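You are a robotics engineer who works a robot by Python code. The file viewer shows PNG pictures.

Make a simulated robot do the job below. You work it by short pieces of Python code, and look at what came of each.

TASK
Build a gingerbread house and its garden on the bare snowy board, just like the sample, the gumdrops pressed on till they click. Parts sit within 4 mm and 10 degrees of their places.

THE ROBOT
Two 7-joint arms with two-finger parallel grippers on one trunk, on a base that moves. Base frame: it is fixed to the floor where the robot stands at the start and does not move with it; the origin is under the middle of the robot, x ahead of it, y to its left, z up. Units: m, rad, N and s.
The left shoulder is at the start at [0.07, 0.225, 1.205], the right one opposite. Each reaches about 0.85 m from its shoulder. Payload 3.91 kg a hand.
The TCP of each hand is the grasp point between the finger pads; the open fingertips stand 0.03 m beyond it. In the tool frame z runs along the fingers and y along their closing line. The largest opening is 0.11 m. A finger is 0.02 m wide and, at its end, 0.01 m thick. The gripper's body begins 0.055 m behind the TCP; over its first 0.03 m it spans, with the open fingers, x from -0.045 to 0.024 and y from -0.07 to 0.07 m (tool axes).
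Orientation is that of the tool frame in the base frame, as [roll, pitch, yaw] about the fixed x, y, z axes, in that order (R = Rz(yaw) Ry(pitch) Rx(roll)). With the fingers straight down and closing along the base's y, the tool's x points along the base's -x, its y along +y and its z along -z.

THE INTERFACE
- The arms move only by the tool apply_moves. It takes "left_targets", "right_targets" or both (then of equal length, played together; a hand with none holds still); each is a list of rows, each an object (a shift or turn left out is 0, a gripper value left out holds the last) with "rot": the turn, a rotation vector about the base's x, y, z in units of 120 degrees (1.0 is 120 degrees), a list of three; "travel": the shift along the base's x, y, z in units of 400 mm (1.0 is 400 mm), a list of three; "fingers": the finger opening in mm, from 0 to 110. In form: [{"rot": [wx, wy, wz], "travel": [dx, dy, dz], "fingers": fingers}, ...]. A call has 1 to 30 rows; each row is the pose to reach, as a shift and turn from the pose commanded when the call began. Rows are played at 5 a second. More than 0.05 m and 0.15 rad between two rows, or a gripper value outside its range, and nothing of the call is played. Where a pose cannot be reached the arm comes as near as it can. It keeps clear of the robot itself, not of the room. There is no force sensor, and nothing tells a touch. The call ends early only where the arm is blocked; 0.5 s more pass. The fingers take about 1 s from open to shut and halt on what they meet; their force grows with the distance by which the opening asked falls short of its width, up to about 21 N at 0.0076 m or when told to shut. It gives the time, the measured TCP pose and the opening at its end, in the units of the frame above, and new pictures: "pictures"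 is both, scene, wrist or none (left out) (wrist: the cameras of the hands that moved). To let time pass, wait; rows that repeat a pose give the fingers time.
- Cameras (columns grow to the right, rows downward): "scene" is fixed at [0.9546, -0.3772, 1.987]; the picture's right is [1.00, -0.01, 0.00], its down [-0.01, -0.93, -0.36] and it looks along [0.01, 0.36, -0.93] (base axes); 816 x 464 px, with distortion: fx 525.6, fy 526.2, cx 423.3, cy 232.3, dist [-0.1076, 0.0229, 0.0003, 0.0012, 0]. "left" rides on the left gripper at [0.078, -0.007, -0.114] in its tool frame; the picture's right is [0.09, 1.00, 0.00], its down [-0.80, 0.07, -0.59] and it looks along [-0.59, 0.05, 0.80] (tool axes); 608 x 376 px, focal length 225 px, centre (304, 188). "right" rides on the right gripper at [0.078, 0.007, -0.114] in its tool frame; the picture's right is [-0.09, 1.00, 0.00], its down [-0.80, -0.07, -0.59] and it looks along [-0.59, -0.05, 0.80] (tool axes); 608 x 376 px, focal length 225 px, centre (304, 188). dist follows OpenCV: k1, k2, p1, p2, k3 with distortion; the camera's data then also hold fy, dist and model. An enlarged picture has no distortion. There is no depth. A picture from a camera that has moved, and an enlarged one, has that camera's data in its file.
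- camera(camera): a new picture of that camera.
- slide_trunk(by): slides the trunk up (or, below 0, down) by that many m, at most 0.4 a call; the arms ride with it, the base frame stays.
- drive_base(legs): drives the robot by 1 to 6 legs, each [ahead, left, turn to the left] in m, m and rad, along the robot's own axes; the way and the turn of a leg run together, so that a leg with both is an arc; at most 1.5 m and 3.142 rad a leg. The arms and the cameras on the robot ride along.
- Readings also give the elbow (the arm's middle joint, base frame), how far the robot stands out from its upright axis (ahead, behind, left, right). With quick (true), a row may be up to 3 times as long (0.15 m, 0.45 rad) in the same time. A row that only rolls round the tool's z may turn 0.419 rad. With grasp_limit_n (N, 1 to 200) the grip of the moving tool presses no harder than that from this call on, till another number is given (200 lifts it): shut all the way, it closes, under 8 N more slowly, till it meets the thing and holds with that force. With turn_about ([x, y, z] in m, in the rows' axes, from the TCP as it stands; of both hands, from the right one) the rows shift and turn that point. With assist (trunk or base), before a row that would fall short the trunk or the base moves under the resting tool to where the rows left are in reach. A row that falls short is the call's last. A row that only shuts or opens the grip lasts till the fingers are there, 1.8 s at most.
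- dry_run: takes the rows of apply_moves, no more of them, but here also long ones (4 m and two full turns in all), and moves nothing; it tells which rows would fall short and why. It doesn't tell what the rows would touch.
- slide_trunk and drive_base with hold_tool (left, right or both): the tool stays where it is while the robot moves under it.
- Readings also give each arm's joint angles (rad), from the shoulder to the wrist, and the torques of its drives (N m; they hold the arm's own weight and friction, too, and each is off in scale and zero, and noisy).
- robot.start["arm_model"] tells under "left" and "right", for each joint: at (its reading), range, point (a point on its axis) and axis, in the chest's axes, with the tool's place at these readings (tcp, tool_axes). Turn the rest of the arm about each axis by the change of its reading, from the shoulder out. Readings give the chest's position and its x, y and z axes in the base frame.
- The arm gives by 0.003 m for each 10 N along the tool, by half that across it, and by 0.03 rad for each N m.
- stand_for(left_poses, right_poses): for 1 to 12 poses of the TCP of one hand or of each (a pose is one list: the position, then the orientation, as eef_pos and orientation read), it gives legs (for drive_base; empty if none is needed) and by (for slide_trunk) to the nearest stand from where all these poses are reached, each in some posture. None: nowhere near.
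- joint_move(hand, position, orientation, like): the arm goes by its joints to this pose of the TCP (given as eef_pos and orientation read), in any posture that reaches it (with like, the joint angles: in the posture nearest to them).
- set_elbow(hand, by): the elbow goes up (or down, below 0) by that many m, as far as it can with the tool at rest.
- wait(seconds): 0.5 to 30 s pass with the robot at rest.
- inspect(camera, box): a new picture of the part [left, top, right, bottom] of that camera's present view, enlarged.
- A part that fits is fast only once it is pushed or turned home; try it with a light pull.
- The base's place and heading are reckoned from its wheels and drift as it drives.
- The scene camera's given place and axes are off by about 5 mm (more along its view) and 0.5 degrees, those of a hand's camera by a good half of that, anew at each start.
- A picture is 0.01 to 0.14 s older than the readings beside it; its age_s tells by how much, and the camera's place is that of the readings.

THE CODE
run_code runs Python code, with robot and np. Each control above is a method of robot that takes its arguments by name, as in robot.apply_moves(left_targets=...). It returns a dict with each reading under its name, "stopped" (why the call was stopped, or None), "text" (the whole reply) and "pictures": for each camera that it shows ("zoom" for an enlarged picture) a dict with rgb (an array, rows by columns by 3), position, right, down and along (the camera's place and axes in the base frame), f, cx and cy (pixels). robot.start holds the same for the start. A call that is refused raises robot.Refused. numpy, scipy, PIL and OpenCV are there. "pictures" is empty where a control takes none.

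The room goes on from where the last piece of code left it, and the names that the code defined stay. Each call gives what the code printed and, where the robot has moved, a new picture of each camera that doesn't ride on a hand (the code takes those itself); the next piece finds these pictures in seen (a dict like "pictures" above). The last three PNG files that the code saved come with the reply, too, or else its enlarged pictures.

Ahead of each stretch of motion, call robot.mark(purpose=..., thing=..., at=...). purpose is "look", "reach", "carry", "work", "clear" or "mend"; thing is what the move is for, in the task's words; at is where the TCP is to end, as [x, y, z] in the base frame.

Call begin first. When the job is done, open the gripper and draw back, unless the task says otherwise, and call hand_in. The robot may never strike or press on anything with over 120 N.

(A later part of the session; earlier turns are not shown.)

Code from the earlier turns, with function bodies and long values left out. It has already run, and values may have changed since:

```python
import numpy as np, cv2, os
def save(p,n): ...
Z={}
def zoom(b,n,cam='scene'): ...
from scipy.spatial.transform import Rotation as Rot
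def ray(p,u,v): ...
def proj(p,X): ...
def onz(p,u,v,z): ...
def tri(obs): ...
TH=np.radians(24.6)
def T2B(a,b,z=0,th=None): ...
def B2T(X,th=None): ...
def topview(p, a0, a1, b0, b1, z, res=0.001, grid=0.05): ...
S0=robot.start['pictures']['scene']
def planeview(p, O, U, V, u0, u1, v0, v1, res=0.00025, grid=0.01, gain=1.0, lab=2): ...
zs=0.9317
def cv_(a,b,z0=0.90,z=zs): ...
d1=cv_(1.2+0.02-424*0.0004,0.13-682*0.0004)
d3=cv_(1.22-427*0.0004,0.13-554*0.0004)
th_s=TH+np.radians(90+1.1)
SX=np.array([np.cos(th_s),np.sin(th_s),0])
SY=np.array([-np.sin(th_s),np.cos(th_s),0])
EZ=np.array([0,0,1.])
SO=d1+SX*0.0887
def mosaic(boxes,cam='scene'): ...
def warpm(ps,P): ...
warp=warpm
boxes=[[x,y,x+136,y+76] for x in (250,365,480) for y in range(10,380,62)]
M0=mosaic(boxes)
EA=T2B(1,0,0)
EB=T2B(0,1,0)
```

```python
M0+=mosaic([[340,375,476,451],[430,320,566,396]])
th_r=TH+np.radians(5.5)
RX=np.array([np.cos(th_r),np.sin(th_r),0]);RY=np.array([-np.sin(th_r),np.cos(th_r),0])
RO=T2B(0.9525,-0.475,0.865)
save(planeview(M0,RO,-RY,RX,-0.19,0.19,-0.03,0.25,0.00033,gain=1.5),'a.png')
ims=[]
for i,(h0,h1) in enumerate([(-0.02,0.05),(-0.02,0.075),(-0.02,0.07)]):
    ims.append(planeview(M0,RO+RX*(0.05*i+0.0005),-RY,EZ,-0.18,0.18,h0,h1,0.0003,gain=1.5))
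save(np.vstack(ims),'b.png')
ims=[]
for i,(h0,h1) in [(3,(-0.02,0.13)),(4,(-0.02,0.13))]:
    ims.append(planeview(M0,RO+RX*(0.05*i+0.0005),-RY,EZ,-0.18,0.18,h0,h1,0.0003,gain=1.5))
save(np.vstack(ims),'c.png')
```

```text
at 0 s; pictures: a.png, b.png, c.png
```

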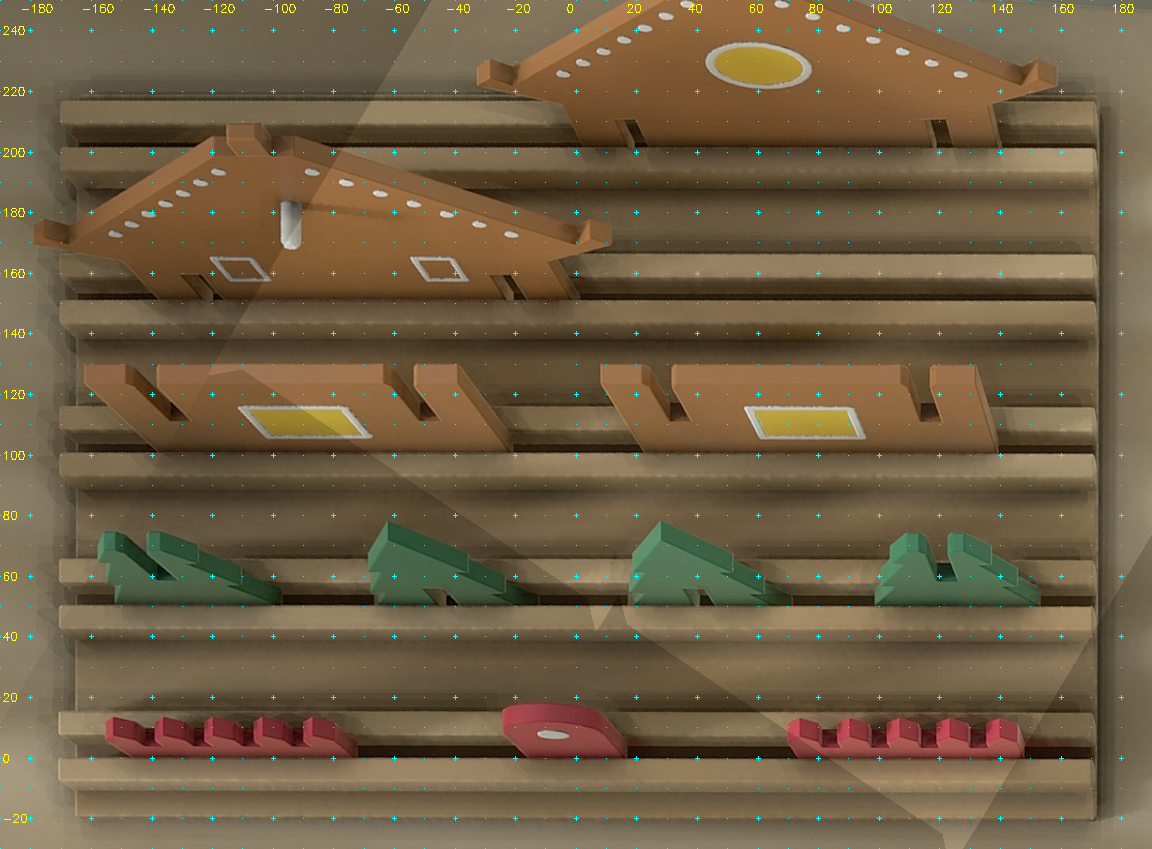

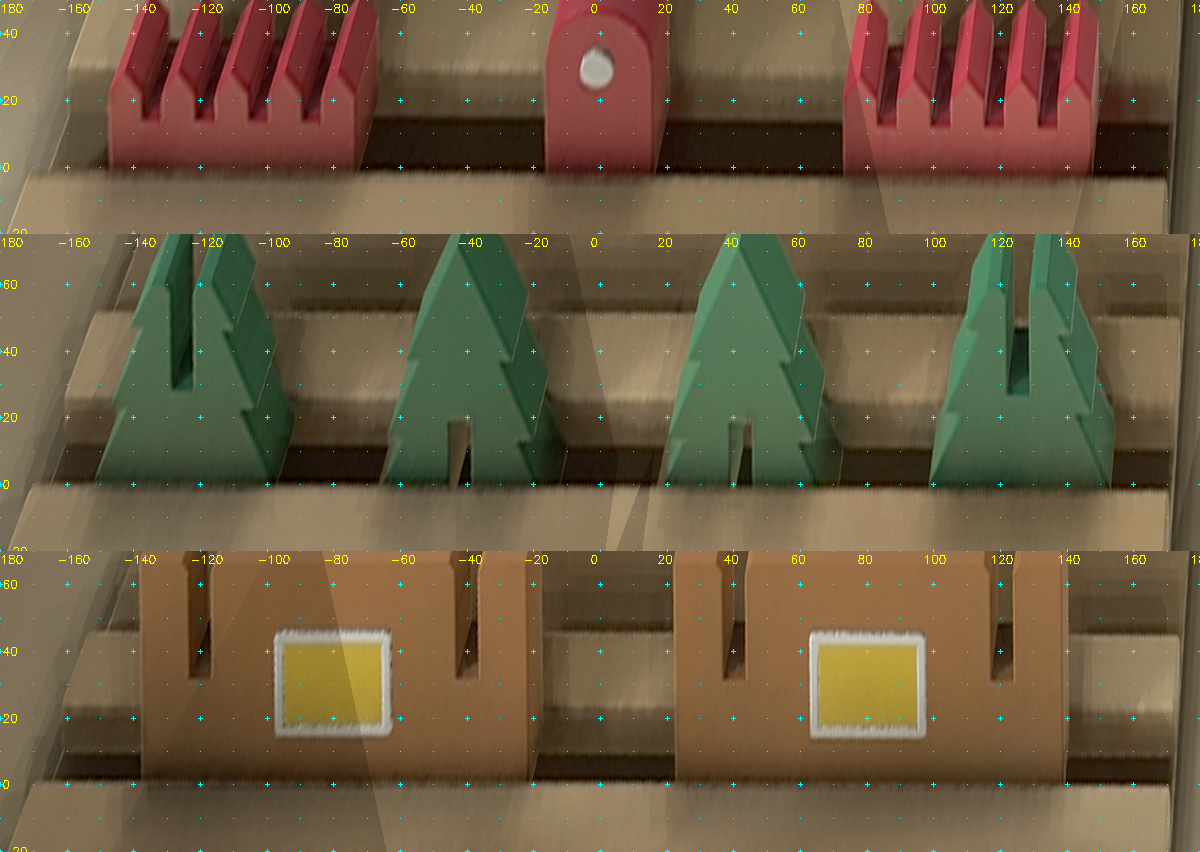

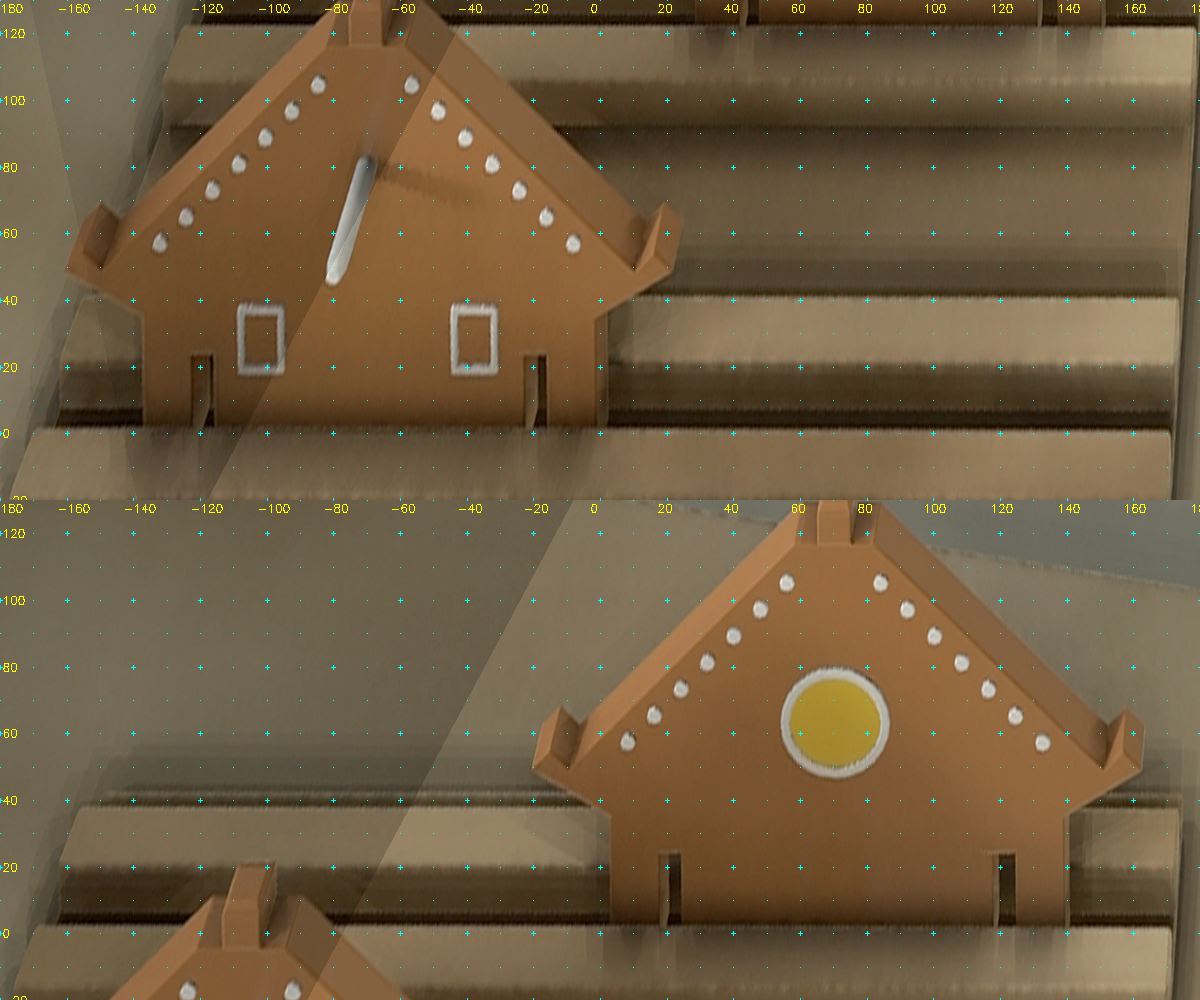

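```python
AM=robot.start['arm_model']
def rodr(ax,t):
    K=np.array([[0,-ax[2],ax[1]],[ax[2],0,-ax[0]],[-ax[1],ax[0],0]]);return np.eye(3)+np.sin(t)*K+(1-np.cos(t))*K@K
class Arm:
    def __init__(s,h):
        m=AM[h];s.q0=np.array(m['at']);s.P=np.array(m['point']);s.A=np.array(m['axis']);s.A/=np.linalg.norm(s.A,axis=1)[:,None]
        s.tcp=np.array(m['tcp']);s.R0=Rot.from_matrix(np.array(m['tool_axes']).T).as_matrix();s.lim=np.array(m['range'])
    def fk(s,q,full=False):
        R=np.eye(3);t=np.zeros(3);ps=[];ax=[]
        for i in range(7):
            p=R@s.P[i]+t;a=R@s.A[i];ps.append(p);ax.append(a)
            Ri=rodr(a,q[i]-s.q0[i]);R=Ri@R;t=Ri@(t-p)+p
        X=R@s.tcp+t;Rt=R@s.R0
        return (X,Rt,np.array(ps),np.array(ax)) if full else (X,Rt)
    def ik(s,X,R,q,it=60,mg=0.03):
        q=np.array(q,float);lo=s.lim[:,0]+mg;hi=s.lim[:,1]-mg
        for k in range(it):
            x,r,ps,ax=s.fk(q,True)
            e=np.r_[X-x,0.3*Rot.from_matrix(R@r.T).as_rotvec()]
            if np.linalg.norm(e)<2e-4: return q,True
            J=np.vstack([np.cross(ax,x-ps).T,0.3*ax.T]);w=np.ones(7)
            for _ in range(3):
                Jw=J*w;dq=w*(Jw.T@np.linalg.solve(Jw@Jw.T+1e-4*np.eye(6),e))
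                bad=((q>=hi-1e-6)&(dq>0))|((q<=lo+1e-6)&(dq<0))
                if not bad.any():break
                w[bad]=0
            n=np.abs(dq).max()
            if n>0.3:dq*=0.3/n
            q=np.clip(q+dq,lo,hi)
        return q,False
ARM={h:Arm(h) for h in ['left','right']}
A_=ARM['right']
print(A_.fk(A_.q0)); print(A_.fk(np.zeros(7),True))
def Rdown(yaw):  # fingers down; yaw=0: tool x along -x (camera toward robot), closing along y
    return Rot.from_euler('z',yaw).as_matrix()@np.diag([-1.,1,-1])
import time
t0=time.time();rng=np.random.default_rng(0)
def reach(arm,X,R,n=6):
    sols=[]
    for k in range(n):
        q0=arm.q0 if k==0 else rng.uniform(arm.lim[:,0],arm.lim[:,1])
        q,ok=arm.ik(X,R,q0)
        if ok: return q
    return None
for dz in [-0.35,-0.25,-0.15]:
  for yaw in [0,90,-90]:
    print('dz',dz,'yaw',yaw)
    for x in np.arange(0.75,0.15,-0.1):
        print('%.2f '%x+''.join('#' if reach(A_,np.array([x,y,dz]),Rdown(np.radians(yaw)),5) is not None else '.' for y in np.arange(0.4,-0.61,-0.1)))
print(time.time()-t0)
```

```text
(array([ 0.4858, -0.1856, -0.024 ]), array([[-1.    , -0.0002,  0.0072],
       [-0.0002,  1.    ,  0.0002],
       [-0.0072,  0.0002, -1.    ]]))
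(array([ 0.0684, -0.225 , -0.8496]), array([[-1.    ,  0.0002,  0.0039],
       [ 0.0002,  1.    ,  0.0001],
       [-0.0039,  0.0001, -1.    ]]), array([[ 0.0651, -0.1552,  0.0004],
       [ 0.0651, -0.2252,  0.0004],
       [ 0.0654, -0.2251, -0.0897],
       [ 0.0861, -0.2251, -0.2996],
       [ 0.0673, -0.225 , -0.5847],
       [ 0.0676, -0.225 , -0.6597],
       [ 0.0678, -0.225 , -0.7147]]), array([[ 0.    , -1.    , -0.0002],
       [-1.    , -0.    , -0.0039],
       [ 0.0039,  0.0002, -1.    ],
       [-0.    , -1.    , -0.0001],
       [-1.    ,  0.0001, -0.004 ],
       [-0.0001, -1.    , -0.0001],
       [ 0.0039,  0.0001, -1.    ]]))
dz -0.35 yaw 0
0.75 ...........
0.65 ....#####..
0.55 ....#######
0.45 ...########
0.35 ....#.#####
0.25 ...#.######
dz -0.35 yaw 90
0.75 ...........
0.65 ....####...
0.55 ....#######
0.45 ...########
0.35 ...########
0.25 ..#########
dz -0.35 yaw -90
0.75 ...........
0.65 ....####...
0.55 ....#######
0.45 ...########
0.35 ...#...####
0.25 ..####....#
dz -0.25 yaw 0
0.75 ...........
0.65 .....###.#.
0.55 ....#######
0.45 ...########
0.35 ...#..#####
0.25 ...#....###
dz -0.25 yaw 90
0.75 ...........
0.65 .....####..
0.55 ....#######
0.45 ...########
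0.35 ...########
0.25 ...##...###
dz -0.25 yaw -90
0.75 ...........
0.65 ....####...
0.55 .......#..#
0.45 ...#..#####
0.35 ...#..####.
0.25 .........##
dz -0.15 yaw 0
0.75 ...........
0.65 ......#.##.
0.55 ....#######
0.45 ...########
0.35 ......###..
0.25 ...#....###
dz -0.15 yaw 90
0.75 ...........
0.65 ......##.#.
0.55 ....#######
0.45 ...########
0.35 ...########
0.25 ...##...###
dz -0.15 yaw -90
0.75 ...........
0.65 ....#.##.#.
0.55 ....#....#.
0.45 ....#..##.#
0.35 ...####.###
0.25 ....#.....#
42.53676891326904
at 0 s; pictures: none, as the robot has not moved
```

```python
def family(arm,X,zdir=np.array([0,0,-1.]),n=40):
    # solutions for 6 joints with j1 swept
    out=[]
    for k in range(n):
        q=rng.uniform(arm.lim[:,0],arm.lim[:,1]);q[6]=0
        lo=arm.lim[:,0]+0.02;hi=arm.lim[:,1]-0.02;ok=False
        for it in range(40):
            x,r,ps,ax=arm.fk(q,True)
            e=np.r_[X-x,0.3*(zdir-r[:,2])]
            if np.linalg.norm(e)<3e-4: ok=True;break
            J=np.vstack([np.cross(ax,x-ps).T,0.3*np.cross(ax,r[:,2]).T]);w=np.ones(7);w[6]=0
            for _ in range(3):
                Jw=J*w;dq=w*(Jw.T@np.linalg.solve(Jw@Jw.T+1e-4*np.eye(6),e))
                bad=((q>=hi-1e-6)&(dq>0))|((q<=lo+1e-6)&(dq<0))
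                if not bad.any():break
                w[bad]=0
            m=np.abs(dq).max()
            if m>0.4:dq*=0.4/m
            q=np.clip(q+dq,lo,hi)
        if ok:
            yaw=np.degrees(np.arctan2(-r[1,0],-r[0,0]))
            out.append(np.r_[q[:6],yaw,ps[3]])
    out=np.array(out)
    return out[np.argsort(out[:,0])] if len(out) else out
np.set_printoptions(precision=2,suppress=True,linewidth=150)
for X in [(0.45,-0.05,-0.3),(0.45,-0.25,-0.3),(0.6,-0.45,-0.3),(0.3,-0.3,-0.3),(0.3,-0.3,-0.45),(0.45,-0.05,-0.45)]:
    f=family(A_,np.array(X));print(X,len(f));print(f[::max(1,len(f)//8)])
np.set_printoptions(precision=4,suppress=True,linewidth=150)
```

```text
(0.45, -0.05, -0.3) 9
[[   1.58    0.37   -1.71    1.66   -1.44    0.    163.83    0.35   -0.32    0.  ]
 [   1.59    0.37   -1.72    1.66   -1.43    0.01  164.      0.35   -0.32    0.  ]
 [   1.61    0.37   -1.75    1.67   -1.41    0.03  164.41    0.35   -0.31    0.01]
 [   1.62    0.37   -1.75    1.67   -1.4     0.03  164.52    0.35   -0.31    0.01]
 [   1.8     0.32   -1.98    1.71   -1.21    0.17  168.9     0.35   -0.3     0.06]
 [   1.81    0.31   -2.      1.71   -1.19    0.18  169.32    0.35   -0.3     0.06]
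 [   1.81    0.31   -2.      1.71   -1.19    0.18  169.37    0.35   -0.3     0.06]
 [   1.85    0.3    -2.04    1.72   -1.15    0.21  170.41    0.35   -0.3     0.07]
 [   2.1     0.14   -2.37    1.78   -0.78    0.38 -179.29    0.33   -0.25    0.14]]
(0.45, -0.25, -0.3) 12
[[ -1.13   2.31   0.86   1.88  -1.13   0.17 146.57   0.26  -0.44   0.08]
 [ -0.98   2.43   0.63   1.91  -0.94   0.25 150.94   0.27  -0.41   0.12]
 [ -0.88   2.55   0.46   1.93  -0.77   0.32 155.32   0.27  -0.39   0.15]
 [ -0.88   2.55   0.46   1.93  -0.77   0.32 155.32   0.27  -0.39   0.15]
 [ -0.88   2.55   0.46   1.93  -0.77   0.32 155.32   0.27  -0.39   0.15]
 [  1.6    0.95  -1.73   1.83  -1.44  -0.02 140.62   0.26  -0.46   0.  ]
 [  1.69   0.93  -1.84   1.84  -1.38   0.02 141.54   0.26  -0.46   0.02]
 [  1.74   0.93  -1.91   1.85  -1.35   0.04 142.12   0.26  -0.45   0.03]
 [  1.78   0.92  -1.97   1.85  -1.32   0.06 142.67   0.26  -0.45   0.03]
 [  1.78   0.92  -1.97   1.85  -1.32   0.06 142.71   0.26  -0.45   0.03]
 [  1.85   0.9   -2.06   1.86  -1.27   0.09 143.64   0.26  -0.45   0.05]
 [  2.14   0.74  -2.47   1.91  -0.98   0.24 150.03   0.27  -0.42   0.11]]
(0.6, -0.45, -0.3) 26
[[   0.76    0.29    0.23    1.05    0.17   -1.86  -30.37    0.28   -0.32   -0.19]
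 [   0.76    0.3     0.2     1.05    0.24   -1.86  -33.31    0.28   -0.32   -0.19]
 [   0.78    0.32    0.13    1.02    0.46   -1.87  -43.39    0.28   -0.32   -0.19]
 [   0.83    0.27    0.49    0.96   -0.71   -1.88    9.28    0.29   -0.31   -0.18]
 [   1.56    0.61   -1.81    0.5    -1.45    0.21   84.55    0.32   -0.38   -0.01]
 [   1.56    0.19    1.83    0.5     1.44    0.22 -130.52    0.36   -0.3    -0.01]
 [   1.72    0.61   -2.31    0.72   -1.21    0.56   99.36    0.32   -0.38    0.03]
 [   1.81    0.2     2.43    0.87    0.95    0.74 -159.16    0.35   -0.3     0.06]
 [   1.86    0.22    2.55    0.94    0.77    0.8  -167.71    0.35   -0.3     0.07]]
(0.3, -0.3, -0.3) 18
[[ -1.13   1.72   0.95   2.38  -1.4   -0.09 143.19   0.12  -0.52   0.02]
 [ -0.55   1.94   0.26   2.4   -1.13  -0.01 145.84   0.14  -0.5    0.09]
 [ -0.46   2.55  -0.09   2.43  -0.48   0.11 154.77   0.19  -0.4    0.21]
 [ -0.46   2.55  -0.09   2.43  -0.48   0.11 154.77   0.19  -0.4    0.21]
 [ -0.46   2.54  -0.09   2.43  -0.49   0.11 154.68   0.19  -0.4    0.21]
 [  1.69   1.44  -1.86   2.37  -1.45  -0.11 142.78   0.12  -0.52   0.  ]
 [  1.69   1.44  -1.86   2.37  -1.45  -0.11 142.8    0.12  -0.52   0.  ]
 [  1.69   1.44  -1.86   2.37  -1.45  -0.11 142.81   0.12  -0.52   0.  ]
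 [  1.7    1.44  -1.86   2.37  -1.45  -0.11 142.82   0.12  -0.52   0.  ]]
(0.3, -0.3, -0.45) 18
[[ -0.45  -0.05   0.18   2.13   0.29  -1.68 -27.4   -0.05  -0.21  -0.28]
 [ -0.42  -0.17   0.33   2.13  -0.15  -1.68 -12.74  -0.04  -0.18  -0.28]
 [ -0.35   0.31  -0.17   2.04   1.3   -1.81 -58.71  -0.01  -0.31  -0.28]
 [ -0.32   0.39  -0.24   2.02   1.44  -1.85 -62.02  -0.    -0.33  -0.27]
 [ -0.24  -0.37   0.65   2.08  -0.97  -1.74  13.83   0.01  -0.13  -0.28]
 [ -0.06   1.03  -0.36   2.02  -1.45  -0.66 117.97   0.07  -0.48  -0.16]
 [ -0.05   1.05  -0.38   2.02  -1.43  -0.65 118.26   0.08  -0.48  -0.16]
 [ -0.02   1.07  -0.42   2.02  -1.41  -0.64 118.79   0.08  -0.48  -0.15]
 [  1.51   1.22  -2.26   2.08  -0.91  -0.35 132.61   0.18  -0.5   -0.02]]
(0.45, -0.05, -0.45) 19
[[  0.13  -0.08  -0.38   1.57  -0.15  -1.72  30.81   0.12  -0.19  -0.29]
 [  0.16  -0.03  -0.53   1.56   0.37  -1.72   9.05   0.13  -0.21  -0.29]
 [  0.23  -0.25  -0.04   1.38  -1.3   -1.82  79.77   0.15  -0.15  -0.28]
 [  0.25  -0.01  -0.68   1.47   0.94  -1.76 -15.29   0.16  -0.21  -0.29]
 [  0.39  -0.    -0.84   1.34   1.45  -1.86 -36.8    0.19  -0.21  -0.27]
 [  1.01   0.32  -1.38   1.34  -1.43  -0.51 143.72   0.31  -0.3   -0.15]
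 [  1.39   0.27  -1.97   1.44  -1.11  -0.11 157.42   0.35  -0.29  -0.06]
 [  1.55   0.18  -2.21   1.48  -0.93   0.04 165.25   0.36  -0.26  -0.02]
 [  1.7    0.05  -2.45   1.52  -0.7    0.17 175.08   0.36  -0.23   0.02]
 [  1.75  -0.01  -2.54   1.53  -0.61   0.21 179.06   0.36  -0.21   0.04]]
at 0 s; pictures: none, as the robot has not moved
```

```python
def eul(R): return Rot.from_matrix(R).as_euler('xyz')
def Rof(e): return Rot.from_euler('xyz',e).as_matrix()
BO=T2B(0.769,-0.069,0.86)
def bp(X,Y,z): return BO+EA*X+EB*Y+EZ*z
def rp(i,u,h): return np.r_[(RO+RX*(0.05*i+0.0035)-RY*u)[:2],0.872+h]
P=[(rp(4,0.071,0.115),th_r+np.pi/2),(rp(4,0.071,0.2),th_r+np.pi/2),(rp(3,-0.07,0.115),th_r+np.pi/2),(rp(0,0.11,0.04),th_r+np.pi/2),(rp(0,-0.11,0.04),th_r+np.pi/2),
 (bp(-0.041,0.108,0.07),TH+np.pi/2),(bp(-0.088,0.07,0.04),TH+np.pi/2),(bp(-0.088,-0.07,0.04),TH+np.pi/2),(bp(0.035,0.05,0.08),TH+np.pi),(bp(0.075,0,0.22),TH+np.pi/2),(bp(-0.041,0.108,0.09),TH+np.pi)]
poses=[list(map(float,np.r_[X,eul(Rdown(y))])) for X,y in P]
r=robot.stand_for(right_poses=poses);print(r['text']);print({k:v for k,v in r.items() if k not in('text','pictures')})
r=robot.dry_run(right_targets=[{'travel':[0.2,0,0]},{'travel':[0.2,0,-0.5],'rot':[0,0,0.75]}]);print(r['text']);print(r.keys())
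```

```text
legs: [[0.525, -0.075, 0.0], [0.0, 0.0, 1.047]]
by: 0.0
{'stopped': None, 'legs': [[0.525, -0.075, 0.0], [0.0, 0.0, 1.047]], 'by': 0.0}
every row is in reach
dict_keys(['stopped', 'text', 'every row is in reach', 'pictures'])
at 0 s; pictures: scene
```

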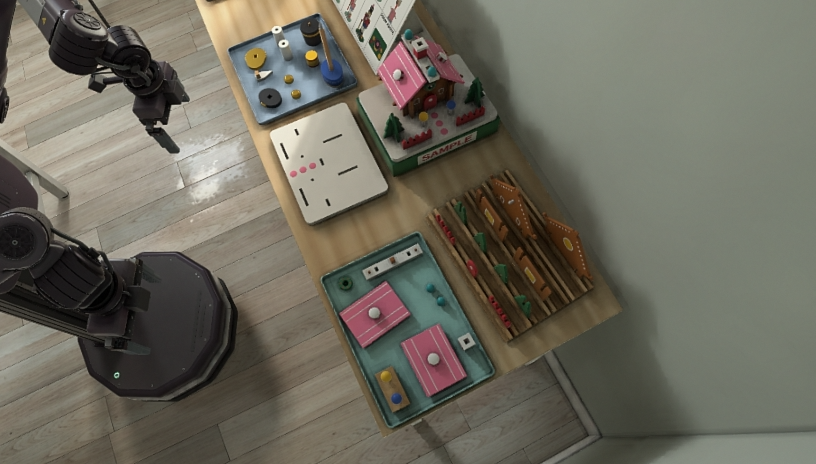

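```python
LAST=robot.start
def meas(h,r=None):
    r=LAST if r is None else r
    return np.array(r[h+'_eef_pos']),Rof(r[h+'_orientation'])
def mkrow(X,R,X0,R0,f=None):
    d={'travel':[float(v) for v in (X-X0)/0.4],'rot':[float(v) for v in Rot.from_matrix(R@R0.T).as_rotvec()/np.radians(120)]}
    if f is not None: d['fingers']=float(f)
    return d
def hyp(stand,X,R):
    a,b,h,dz=stand;O=T2B(a,b,dz);Rz=Rot.from_euler('z',TH+np.radians(h)).as_matrix()
    return Rz.T@(X-O),Rz.T@R
def dry(stand,PP,hand='right'):
    X0,R0=meas(hand);rows=[mkrow(*(hyp(stand,X,R) if stand is not None else (X,R)),X0,R0) for X,R in PP]
    try: return robot.dry_run(**{hand+'_targets':rows})['text']
    except robot.Refused as e: return 'REFUSED '+str(e)
PP=[(X,Rdown(y)) for X,y in P]
PP2=[PP[0],PP[1],PP[9],PP[5],PP[6],PP[7],PP[4],PP[3],PP[8],PP[10]]
for st in [(0.44,-0.29,30,0),(0.42,-0.32,30,0),(0.44,-0.29,20,0),(0.46,-0.25,20,0),(0.44,-0.33,40,0),(0.44,-0.29,30,0.05)]:
    sh=T2B(st[0],st[1],1.205+st[3])+Rot.from_euler('z',TH+np.radians(st[2])).apply([0.065,-0.225,0])
    print(st,[round(float(np.linalg.norm(X+[0,0,0.19]-sh)),2) for X,R in PP2]);print('  ',dry(st,PP2))
```

```text
(0.44, -0.29, 30, 0) [0.56, 0.56, 0.45, 0.51, 0.47, 0.34, 0.36, 0.39, 0.48, 0.51]
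   right hand would fall short: row 2, 3, 8, 9 (row 2: joint 3, 5 at its end (1 is at the shoulder); short by 0.028 m and 0.0 rad; another posture of the arm reaches the last pose; with assist the robot looks for a place from which the rows are in reach)
(0.42, -0.32, 30, 0) [0.58, 0.58, 0.49, 0.55, 0.51, 0.37, 0.39, 0.4, 0.52, 0.54]
   right hand would fall short: row 2, 4, 5, 6, 8, 9, 10 (row 2: joint 3, 5 at its end (1 is at the shoulder); short by 0.02 m and 0.0 rad; no clear posture reaches the last pose from here; it does with the base 0.1 m ahead and 0.0 to the left; it does with the tool turned by [0.227, -0.122, 0.0] rad about the base axes; with assist the robot looks for a place from which the rows are in reach)
(0.44, -0.29, 20, 0) [0.59, 0.59, 0.49, 0.55, 0.5, 0.37, 0.4, 0.42, 0.52, 0.54]
   right hand would fall short: row 2, 4, 5, 9, 10 (row 2: joint 3, 5 at its end (1 is at the shoulder); short by 0.01 m and 0.0 rad; no clear posture reaches the last pose from here; it does with the base 0.071 m ahead and 0.071 to the left; it does with the tool turned by [0.244, -0.087, 0.0] rad about the base axes; with assist the robot looks for a place from which the rows are in reach)
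(0.46, -0.25, 20, 0) [0.57, 0.57, 0.45, 0.5, 0.46, 0.33, 0.37, 0.41, 0.47, 0.5]
   right hand would fall short: row 4, 8, 9, 10 (row 4: the arm would meet the robot's body; short by 0.021 m and 0.0 rad; another posture of the arm reaches the last pose; with assist the robot looks for a place from which the rows are in reach)
(0.44, -0.33, 40, 0) [0.53, 0.53, 0.45, 0.52, 0.48, 0.34, 0.34, 0.37, 0.48, 0.51]
   right hand would fall short: row 1, 2, 3, 8, 9 (row 1: joint 3, 5 at its end (1 is at the shoulder); short by 0.237 m and 0.489 rad; another posture of the arm reaches the last pose; with assist the robot looks for a place from which the rows are in reach)
(0.44, -0.29, 30, 0.05) [0.56, 0.56, 0.45, 0.52, 0.49, 0.36, 0.38, 0.41, 0.49, 0.52]
   every row is in reach
at 0 s; pictures: scene
```

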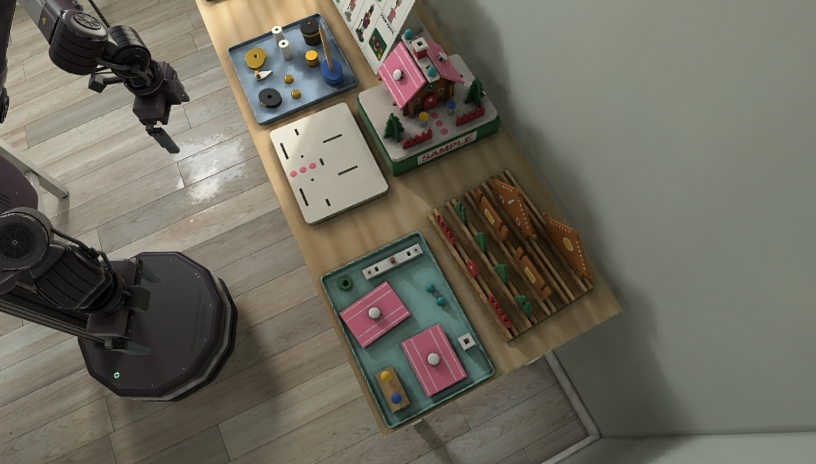

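```python
def Rt(deg): return Rdown(TH+np.radians(deg))   # table yaw: 0 cam toward -a, 90 cam toward -b, 180 cam +a, 270 cam +b
def tilt(R,deg): return R@Rot.from_euler('y',np.radians(deg)).as_matrix()  # +: tool z leans toward tool +x
up=lambda X,d:X+EZ*d
def seq(Xp,Rp,Xq,Rq,l1=0.09,l2=0.08): return [(up(Xp,l1),Rp),(Xp,Rp),(up(Xp,l1),Rp),(up(Xq,l2),Rq),(Xq,Rq)]
SEQ1={'wallR':seq(rp(2,0.081,0.08),Rt(95.5),bp(0.035,-0.05,0.08),Rt(180)),
'wallL':[(up(rp(2,-0.08,0.08),.1),Rt(180))]+seq(rp(2,-0.08,0.08),Rt(275.5),bp(0.035,0.05,0.08),Rt(180)),
'door':seq(rp(0,0,0.05),Rt(95.5),bp(-0.014,0,0.05),Rt(90)),
'treeL':seq(rp(1,-0.125,0.06),Rt(95.5),bp(-0.041,0.108,0.06),Rt(90)),
'treeL2':seq(rp(1,-0.042,0.08),Rt(95.5),bp(-0.041,0.108,0.097),Rt(180)),
'treeR':seq(rp(1,0.125,0.06),Rt(95.5),bp(-0.041,-0.108,0.06),Rt(90)),
'treeR2':seq(rp(1,0.042,0.08),Rt(95.5),bp(-0.041,-0.108,0.097),Rt(180)),
'fenceL':seq(rp(0,-0.11,0.04),Rt(95.5),bp(-0.088,0.07,0.04),Rt(90)),
'fenceR':seq(rp(0,0.11,0.04),Rt(95.5),bp(-0.088,-0.07,0.04),Rt(90)),
'gabB':seq(rp(4,0.071,0.115),Rt(95.5),bp(0.075,0,0.129),Rt(90),0.06,0.1),
'gabF':seq(rp(3,-0.07,0.115),Rt(95.5),bp(-0.005,0,0.129),Rt(90),0.06,0.1)}
def test(st,S):
    bad=[]
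    for k,s in S.items():
        t=dry(st,s)
        if 'every row' not in t: bad.append(k+':'+t[28:110])
    return bad
t0=time.time()
for st in [(0.44,-0.29,30,0.1),(0.44,-0.29,30,0.16),(0.42,-0.27,30,0.12),(0.43,-0.24,22,0.12),(0.41,-0.29,38,0.12)]:
    print(st);[print('   ',b) for b in test(st,SEQ1)]
print(time.time()-t0)
```

```text
(0.44, -0.29, 30, 0.1)
    wallL: row 2, 3, 4, 5 (row 2: joint 5, 7 at its end (1 is at the shoulder); short by 0.0
    door: row 1, 3 (row 1: joint 3, 5 at its end (1 is at the shoulder); short by 0.025 m a
    treeR: row 1, 2, 3, 4 (row 1: joint 3, 5 at its end (1 is at the shoulder); short by 0.2
    treeR2: row 1, 3, 4 (row 1: joint 3, 5 at its end (1 is at the shoulder); short by 0.098 
    fenceR: row 1, 2, 3, 4 (row 1: joint 3, 5 at its end (1 is at the shoulder); short by 0.2
(0.44, -0.29, 30, 0.16)
    wallL: row 2, 3, 4, 5 (row 2: joint 5, 7 at its end (1 is at the shoulder); short by 0.0
    treeR: row 1 (row 1: joint 3, 5 at its end (1 is at the shoulder); short by 0.184 m and 
    fenceR: row 1, 2 (row 1: joint 3, 5 at its end (1 is at the shoulder); short by 0.208 m a
(0.42, -0.27, 30, 0.12)
    wallL: row 2, 3, 4, 5 (row 2: joint 5, 7 at its end (1 is at the shoulder); short by 0.0
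    treeR: row 1, 2, 3, 4 (row 1: joint 3, 5 at its end (1 is at the shoulder); short by 0.2
    fenceR: row 1, 2, 3, 4 (row 1: joint 3, 5 at its end (1 is at the shoulder); short by 0.2
(0.43, -0.24, 22, 0.12)
    wallL: row 2, 3, 4, 5 (row 2: joint 5, 7 at its end (1 is at the shoulder); short by 0.0
(0.41, -0.29, 38, 0.12)
    wallR: row 1, 2, 3, 4 (row 1: joint 3, 5 at its end (1 is at the shoulder); short by 0.2
    wallL: row 2, 3, 4, 5 (row 2: joint 5, 7 at its end (1 is at the shoulder); short by 0.0
    door: row 1, 2, 3, 4 (row 1: joint 3, 5 at its end (1 is at the shoulder); short by 0.1
    treeL2: row 1 (row 1: joint 3, 5 at its end (1 is at the shoulder); short by 0.056 m and 
    treeR: row 1, 2, 3, 4 (row 1: joint 3, 5 at its end (1 is at the shoulder); short by 0.3
    treeR2: row 1, 2, 3, 4 (row 1: joint 3, 5 at its end (1 is at the shoulder); short by 0.2
    fenceR: row 1, 2, 3, 4 (row 1: joint 3, 5 at its end (1 is at the shoulder); short by 0.3
8.794369459152222
at 0 s; pictures: scene
```

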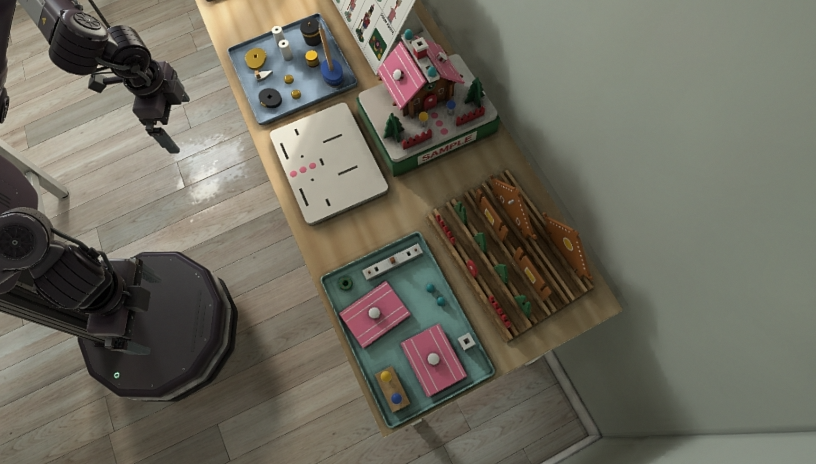

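```python
def contrv(R,R0,prev):
    v=Rot.from_matrix(R@R0.T).as_rotvec();n=np.linalg.norm(v)
    if n<1e-6: return v
    c=[v*(1+k*2*np.pi/n) for k in (-1,0,1)]
    return min(c,key=lambda w:np.linalg.norm(w-prev))
def mkrows(PP,X0,R0):
    rows=[];prev=np.zeros(3)
    for p in PP:
        prev=contrv(p[1],R0,prev)
        d={'travel':[float(v) for v in (p[0]-X0)/0.4],'rot':[float(v) for v in prev/np.radians(120)]}
        if len(p)>2 and p[2] is not None: d['fingers']=float(p[2])
        rows.append(d)
    return rows
def dry(stand,PP,hand='right'):
    X0,R0=meas(hand);rows=mkrows([hyp(stand,p[0],p[1]) if stand is not None else p[:2] for p in PP],X0,R0)
    try: return robot.dry_run(**{hand+'_targets':rows})['text']
    except robot.Refused as e: return 'REFUSED '+str(e)
def test(st,S,pre=[(bp(0.0,-0.1,0.18),Rt(90))]):
    bad=[]
    for k,s in S.items():
        t=dry(st,pre+s)
        if 'every row' not in t: bad.append(k+':'+t[28:130])
    return bad
for st in [(0.43,-0.24,22,0.12),(0.43,-0.24,22,0.17),(0.45,-0.22,15,0.17),(0.43,-0.20,15,0.15),(0.42,-0.25,25,0.2),(0.44,-0.29,30,0.2),(0.46,-0.17,5,0.17)]:
    print(st);[print('   ',b) for b in test(st,SEQ1)]
```

```text
(0.43, -0.24, 22, 0.12)
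(0.43, -0.24, 22, 0.17)
(0.45, -0.22, 15, 0.17)
    treeL: row 5, 6 (row 5: the arm would meet the robot's body; short by 0.009 m and 0.0 rad; the last pose is 
    treeL2: row 5, 6 (row 5: the arm would meet the robot's body; short by 0.01 m and 0.035 rad; the last pose is
(0.43, -0.2, 15, 0.15)
    gabB: row 2, 3, 4 (row 2: joint 3 at its end (1 is at the shoulder); short by 0.011 m and 0.0 rad; another 
(0.42, -0.25, 25, 0.2)
(0.44, -0.29, 30, 0.2)
    treeL: row 6 (row 6: the arm would meet the robot's body; short by 0.005 m and 0.0 rad; another posture of t
(0.46, -0.17, 5, 0.17)
    treeL: row 5, 6 (row 5: the arm would meet the robot's body; short by 0.022 m and 0.0 rad; no clear posture 
    treeL2: row 5, 6 (row 5: the arm would meet the robot's body; short by 0.025 m and 0.07 rad; the last pose is
    gabB: row 2, 3, 4 (row 2: joint 3 at its end (1 is at the shoulder); short by 0.022 m and 0.0 rad; another
at 0 s; pictures: scene
```

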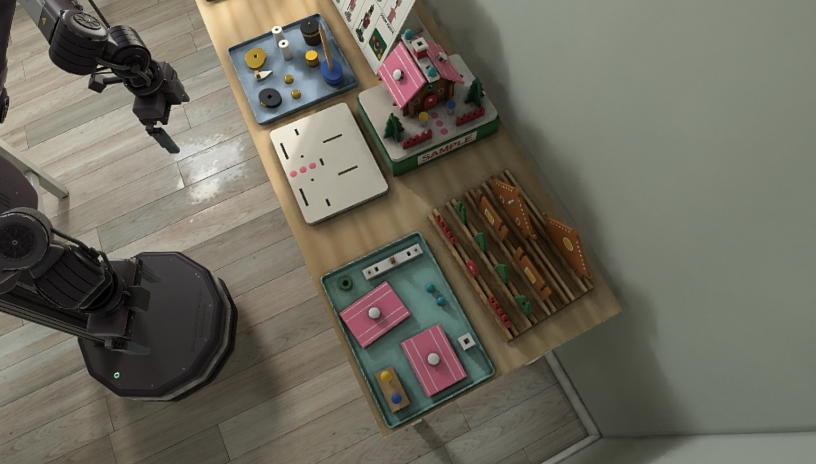

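```python
tp=lambda a,b,z:T2B(a,b,z)
def back(X,R,d=0.025): return X-R[:,2]*d
def seq2(Xp,Rp,Xq,Rq,l1=0.1,l2=0.06): return seq(back(Xp,Rp),Rp,back(Xq,Rq),Rq,l1,l2)
SEQ2={'lolY':seq2(tp(0.69,-0.604,0.905),Rt(90),bp(-0.053,0.036,0.045),Rt(90)),
'lolB':seq2(tp(0.69,-0.654,0.905),Rt(90),bp(-0.053,-0.036,0.045),Rt(90)),
'lolBt':seq2(tp(0.69,-0.654,0.905),tilt(Rt(180),20),bp(-0.053,-0.036,0.045),tilt(Rt(180),20)),
'wreath90':seq2(tp(0.691,-0.375,0.856),tilt(Rt(90),45),bp(-0.02,0,0.09),tilt(Rt(0),-45)),
'wreath0':seq2(tp(0.691,-0.375,0.856),tilt(Rt(0),45),bp(-0.02,0,0.09),tilt(Rt(0),-45)),
'wreath180':seq2(tp(0.691,-0.375,0.856),tilt(Rt(180),-45),bp(-0.02,0,0.09),tilt(Rt(180),45)),
'wreath90m':seq2(tp(0.691,-0.375,0.856),tilt(Rt(90),-45),bp(-0.02,0,0.09),tilt(Rt(180),45)),
'roofR1':seq2(tp(0.722,-0.467,0.863),tilt(Rt(100),10),bp(0.035,-0.057,0.103),tilt(Rt(90),-35)),
'roofL1':seq2(tp(0.722,-0.467,0.863),tilt(Rt(100),-20),bp(0.035,0.057,0.103),tilt(Rt(90),25)),
'roofR2':seq2(tp(0.796,-0.612,0.863),tilt(Rt(180),10),bp(0.035,-0.057,0.103),tilt(Rt(90),-35)),
'roofL2':seq2(tp(0.796,-0.612,0.863),tilt(Rt(180),-20),bp(0.035,0.057,0.103),tilt(Rt(90),25)),
'ridge':seq2(tp(0.809,-0.374,0.856),Rt(180),bp(0.035,0,0.136),Rt(180)),
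'ridge0':seq2(tp(0.809,-0.374,0.856),Rt(0),bp(0.035,0,0.136),Rt(0)),
'chim':seq2(tp(0.877,-0.607,0.87),Rt(90),bp(0.035,0,0.16),Rt(90)),
'gum':seq2(tp(0.858,-0.467,0.856),Rt(180),bp(0.093,0,0.15),Rt(180))}
for st in [(0.43,-0.24,22,0.15),(0.43,-0.24,22,0.23),(0.30,-0.24,10,0.15),(0.30,-0.15,0,0.15),(0.33,-0.15,0,0.2),(0.28,-0.25,20,0.2)]:
    print(st);[print('   ',b) for b in test(st,SEQ2)]
```

```text
(0.43, -0.24, 22, 0.15)
    lolY: row 2, 3, 4, 5 (row 2: joint 4, 5 at its end (1 is at the shoulder); short by 0.295 m and 0.0 rad; an
    lolB: row 2, 3, 4, 5 (row 2: joint 4, 5 at its end (1 is at the shoulder); short by 0.342 m and 0.0 rad; an
    lolBt: row 2, 3, 4, 5 (row 2: joint 4, 5 at its end (1 is at the shoulder); short by 0.357 m and 1.169 rad; 
    wreath90: row 5, 6 (row 5: joint 5, 7 at its end (1 is at the shoulder); short by 0.184 m and 1.326 rad; anothe
    wreath0: row 5, 6 (row 5: joint 5, 7 at its end (1 is at the shoulder); short by 0.26 m and 1.309 rad; another
    wreath180: row 5, 6 (row 5: the arm would meet the robot's body; short by 0.051 m and 0.349 rad; another posture
    wreath90m: row 2, 5, 6 (row 2: joint 4 at its end (1 is at the shoulder); short by 0.139 m and 0.471 rad; anothe
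    roofR1: row 2, 4, 5 (row 2: joint 4, 5 at its end (1 is at the shoulder); short by 0.088 m and 0.07 rad; anot
    roofL1: row 2, 5, 6 (row 2: joint 4 at its end (1 is at the shoulder); short by 0.155 m and 0.192 rad; no cle
    roofL2: row 5, 6 (row 5: the arm would meet the other arm; short by 0.058 m and 0.175 rad; no clear posture r
    ridge0: row 5, 6 (row 5: joint 5, 7 at its end (1 is at the shoulder); short by 0.287 m and 0.0 rad; another 
(0.43, -0.24, 22, 0.23)
    lolBt: row 2, 5, 6 (row 2: joint 4 at its end (1 is at the shoulder); short by 0.246 m and 0.803 rad; anothe
    wreath90: row 5, 6 (row 5: joint 5, 7 at its end (1 is at the shoulder); short by 0.167 m and 1.187 rad; anothe
    wreath0: row 5, 6 (row 5: joint 5, 7 at its end (1 is at the shoulder); short by 0.216 m and 1.1 rad; another 
    wreath180: row 5, 6 (row 5: joint 5 at its end (1 is at the shoulder); short by 0.044 m and 0.262 rad; another p
    wreath90m: row 5, 6 (row 5: the arm would meet the robot's body; short by 0.071 m and 0.489 rad; another posture
    roofL1: row 5, 6 (row 5: the arm would meet the robot's body; short by 0.046 m and 0.07 rad; no clear posture
    roofL2: row 5, 6 (row 5: the arm would meet the robot's body; short by 0.048 m and 0.14 rad; no clear posture
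    ridge0: row 5, 6 (row 5: joint 5, 7 at its end (1 is at the shoulder); short by 0.222 m and 0.0 rad; another 
(0.3, -0.24, 10, 0.15)
    lolY: row 5, 6 (row 5: the arm would meet the other arm; short by 0.029 m and 0.0 rad; another posture of t
    wreath90: row 5, 6 (row 5: joint 5, 7 at its end (1 is at the shoulder); short by 0.087 m and 0.628 rad; anothe
    wreath0: row 5, 6 (row 5: joint 5, 7 at its end (1 is at the shoulder); short by 0.165 m and 0.838 rad; anothe
    wreath180: row 5 (row 5: the arm would meet the robot's body; short by 0.008 m and 0.035 rad; another posture of
    roofL1: row 5, 6 (row 5: the arm would meet the other arm; short by 0.126 m and 0.227 rad; no clear posture r
    roofL2: row 5, 6 (row 5: the arm would meet the other arm; short by 0.136 m and 0.401 rad; no clear posture r
    gum: row 6 (row 6: the arm would meet the robot's body; short by 0.044 m and 0.0 rad; no clear posture rea
(0.3, -0.15, 0, 0.15)
    wreath90: row 5, 6 (row 5: joint 5, 7 at its end (1 is at the shoulder); short by 0.063 m and 0.454 rad; anothe
    wreath0: row 5, 6 (row 5: joint 5, 7 at its end (1 is at the shoulder); short by 0.112 m and 0.576 rad; anothe
    roofL1: row 5, 6 (row 5: the arm would meet the other arm; short by 0.12 m and 0.209 rad; no clear posture re
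    roofL2: row 3, 5, 6 (row 3: joint 3 at its end (1 is at the shoulder); short by 0.022 m and 0.0 rad; no clear
(0.33, -0.15, 0, 0.2)
    wreath90: row 5, 6 (row 5: joint 5, 7 at its end (1 is at the shoulder); short by 0.067 m and 0.471 rad; anothe
    wreath0: row 5, 6 (row 5: joint 5, 7 at its end (1 is at the shoulder); short by 0.104 m and 0.524 rad; anothe
    roofL1: row 5, 6 (row 5: the arm would meet the other arm; short by 0.109 m and 0.192 rad; no clear posture r
    roofL2: row 5, 6 (row 5: the arm would meet the other arm; short by 0.118 m and 0.349 rad; no clear posture r
(0.28, -0.25, 20, 0.2)
    wreath90: row 5, 6 (row 5: joint 5, 7 at its end (1 is at the shoulder); short by 0.082 m and 0.593 rad; anothe
    wreath0: row 5, 6 (row 5: joint 5, 7 at its end (1 is at the shoulder); short by 0.141 m and 0.716 rad; anothe
    roofL1: row 5, 6 (row 5: the arm would meet the robot's body; short by 0.079 m and 0.14 rad; no clear posture
    roofL2: row 5, 6 (row 5: the arm would meet the robot's body; short by 0.089 m and 0.262 rad; no clear postur
at 0 s; pictures: scene
```

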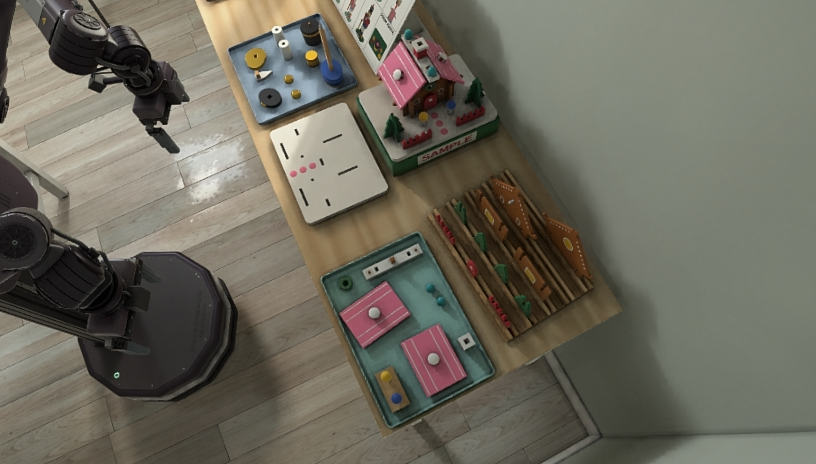

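```python
def camtool(h):
    p=Z[h+'0'];X,R=meas(h,robot.start)
    return R.T@(p['position']-X),R.T@np.array([p['right'],p['down'],p['along']]).T
print(camtool('left'),camtool('right'))
CAMT={'left':np.array([0.078,-0.007,-0.114]),'right':np.array([0.078,0.007,-0.114])}
def obspose(C,T,off=20):
    v=T-C;az=np.arctan2(v[1],v[0]);el=np.degrees(np.arctan2(-v[2],np.hypot(v[0],v[1])))
    R=tilt(Rdown(az),-(90-el-off))
    return C-R@CAMT['left'],R
for st in [(0.42,-0.245,24,0.2),(0.42,-0.245,24,0.22),(0.43,-0.24,22,0.2)]:
    print(st);[print('   ',b) for b in test(st,{**SEQ1,**{k:SEQ2[k] for k in ['lolY','lolB','roofR2','ridge','chim','gum']}})]
st=(0.42,-0.245,24,0.2)
for C in [(0.56,0.27,1.15),(0.52,0.25,1.15),(0.6,0.3,1.15),(0.5,0.3,1.17)]:
    X,R=obspose(T2B(*C),bp(0,0,0.04));print(C,B2T(X),dry(st,[(X,R)],'left'))
```

```text
(array([ 0.079 , -0.007 , -0.1123]), array([[ 0.0892, -0.7994, -0.5941],
       [ 0.996 ,  0.0717,  0.0532],
       [ 0.0001, -0.5965,  0.8027]])) (array([ 0.08  ,  0.0081, -0.115 ]), array([[-0.0853, -0.8017, -0.5917],
       [ 0.9963, -0.0687, -0.0506],
       [-0.0002, -0.5938,  0.8046]]))
(0.42, -0.245, 24, 0.2)
    lolY: row 2, 4, 5 (row 2: joint 4 at its end (1 is at the shoulder); short by 0.219 m and 0.0 rad; another 
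    lolB: row 2, 3, 4, 5 (row 2: joint 3, 4 at its end (1 is at the shoulder); short by 0.258 m and 0.0 rad; an
(0.42, -0.245, 24, 0.22)
(0.43, -0.24, 22, 0.2)
    lolY: row 2, 4, 5 (row 2: joint 4 at its end (1 is at the shoulder); short by 0.228 m and 0.0 rad; another 
    lolB: row 2, 3, 4, 5 (row 2: joint 4 at its end (1 is at the shoulder); short by 0.267 m and 0.0 rad; anoth
(0.56, 0.27, 1.15) [0.635  0.1617 1.1079] every row is in reach
(0.52, 0.25, 1.15) [0.6067 0.1504 1.1089] every row is in reach
(0.6, 0.3, 1.15) [0.6613 0.183  1.109 ] every row is in reach
(0.5, 0.3, 1.17) [0.5838 0.1969 1.1314] every row is in reach
at 0 s; pictures: scene
```

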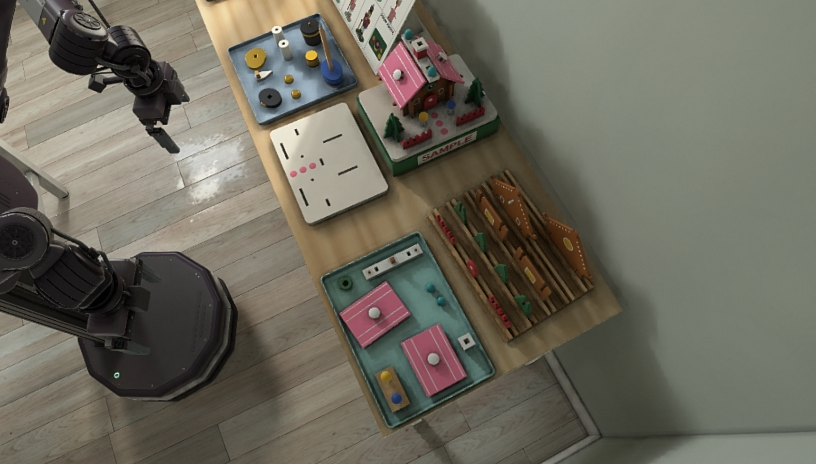

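```python
LOG=[]
def upd(r):
    global LAST
    LAST=r;LOG.append({k:v for k,v in r.items() if k!='pictures'});return r
def arcleg(target_xy,head):
    x,y,h=LAST['robot x, y, heading'];d=np.array(target_xy)-[x,y];d=np.array([[np.cos(h),np.sin(h)],[-np.sin(h),np.cos(h)]])@d
    t=head-h
    V=np.eye(2) if abs(t)<1e-6 else np.array([[np.sin(t),-(1-np.cos(t))],[1-np.cos(t),np.sin(t)]])/t
    return [float(v) for v in np.r_[np.linalg.solve(V,d),t]]
robot.mark(purpose='reach',thing='side wall in the rack',at=[float(v) for v in rp(2,0.081,0.08)])
r=upd(robot.slide_trunk(by=0.22))
leg=arcleg(T2B(0.42,-0.245)[:2],TH+np.radians(24));print(leg)
r=upd(robot.drive_base(legs=[leg]));print(r['text'])
for c in ['left','right']:
    p=robot.camera(camera=c)['pictures'][c]; Z[c+'1']=p; save(p,c+'1.png')
```

```text
[0.43225175220612444, -0.24883985258428867, 0.8472300164692442]
t: 7.4
left_eef_pos: [0.6316, 0.452, 1.363]
left_orientation: [3.14, -0.003, -2.285]
left_width: 0.1101
left_joint angles: [2.512, 0.627, -2.189, 1.763, -1.463, 0.709, 2.51]
left_joint torques: [16.96, -4.01, 8.76, -4.17, 0.09, 0.11, -0.05]
left_elbow: [0.3372, 0.3833, 1.6222]
right_eef_pos: [0.9461, 0.2143, 1.3951]
right_orientation: [-3.141, -0.002, -2.285]
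right_width: 0.11
right_joint angles: [2.538, 0.457, -2.236, 1.58, -1.464, 0.827, 2.442]
right_joint torques: [13.82, -0.44, 6.06, -5.1, -0.19, -0.24, 0.18]
right_elbow: [0.8955, -0.0874, 1.6443]
trunk travel left (down, up): [-0.92, 0.02]
robot x, y, heading: [0.4856, -0.0364, 0.849]
stands out: [0.549, 0.265, 0.467, 0.423]
chest position: [0.4848, -0.0337, 1.425]
chest axes: [[0.6565, 0.7543, -0.0046], [-0.7543, 0.6565, 0.0], [0.003, 0.0035, 1.0]]
at 7 s; pictures: scene, left1.png, right1.png
```

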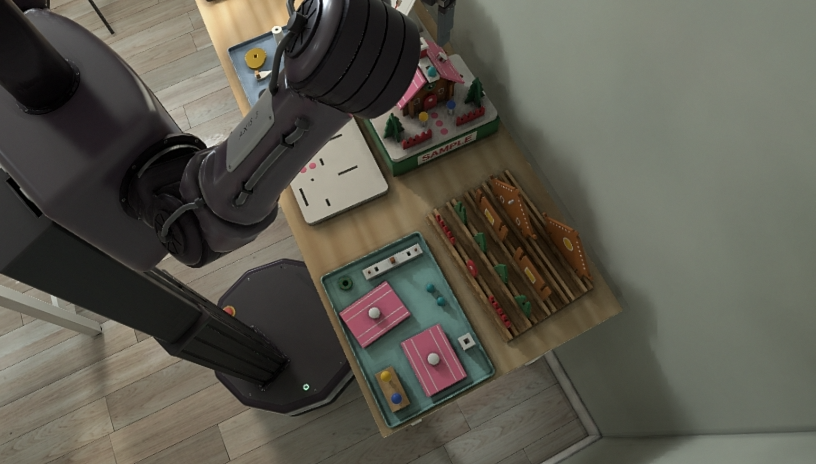

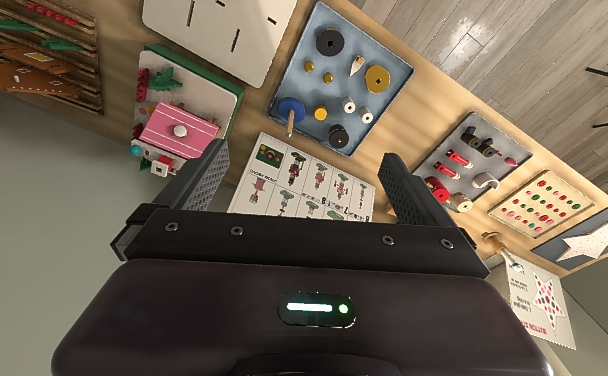

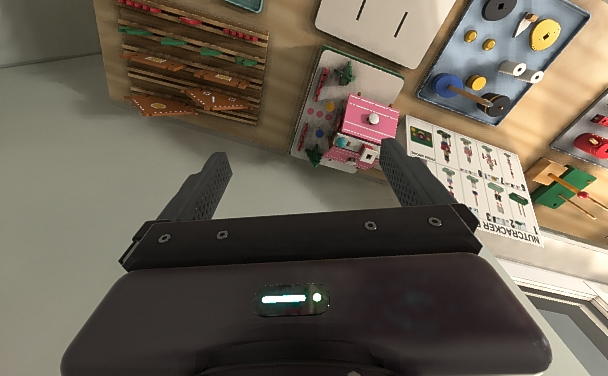

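```python
zoom([120,90,230,185],'L1s','left')
zoom([300,80,420,175],'R1s','right')
zoom([110,0,280,125],'R1r','right')
zoom([310,0,450,75],'R1b','right')
zoom([135,0,305,90],'L1b','left')
zoom([0,0,110,120],'L1r','left')
for a,b in zip(['L1s','R1s','R1r'],'abc'): save(cv2.resize(Z[a]['rgb'],None,fx=1.7,fy=1.7,interpolation=cv2.INTER_CUBIC),b+'.png')
for h in ['left','right']:
    p=Z[h+'1'];X,R=meas(h);print(R.T@(p['position']-X),R.T@np.array([p['right'],p['down'],p['along']]).T)
```

```text
[ 0.0768 -0.008  -0.1126] [[ 0.0863 -0.8008 -0.5926]
 [ 0.9963  0.0697  0.051 ]
 [ 0.0004 -0.5948  0.8039]]
[ 0.0786  0.0064 -0.1152] [[-0.0889 -0.8015 -0.5915]
 [ 0.996  -0.0716 -0.0526]
 [-0.0002 -0.5938  0.8045]]
at 7 s; pictures: a.png, b.png, c.png
```

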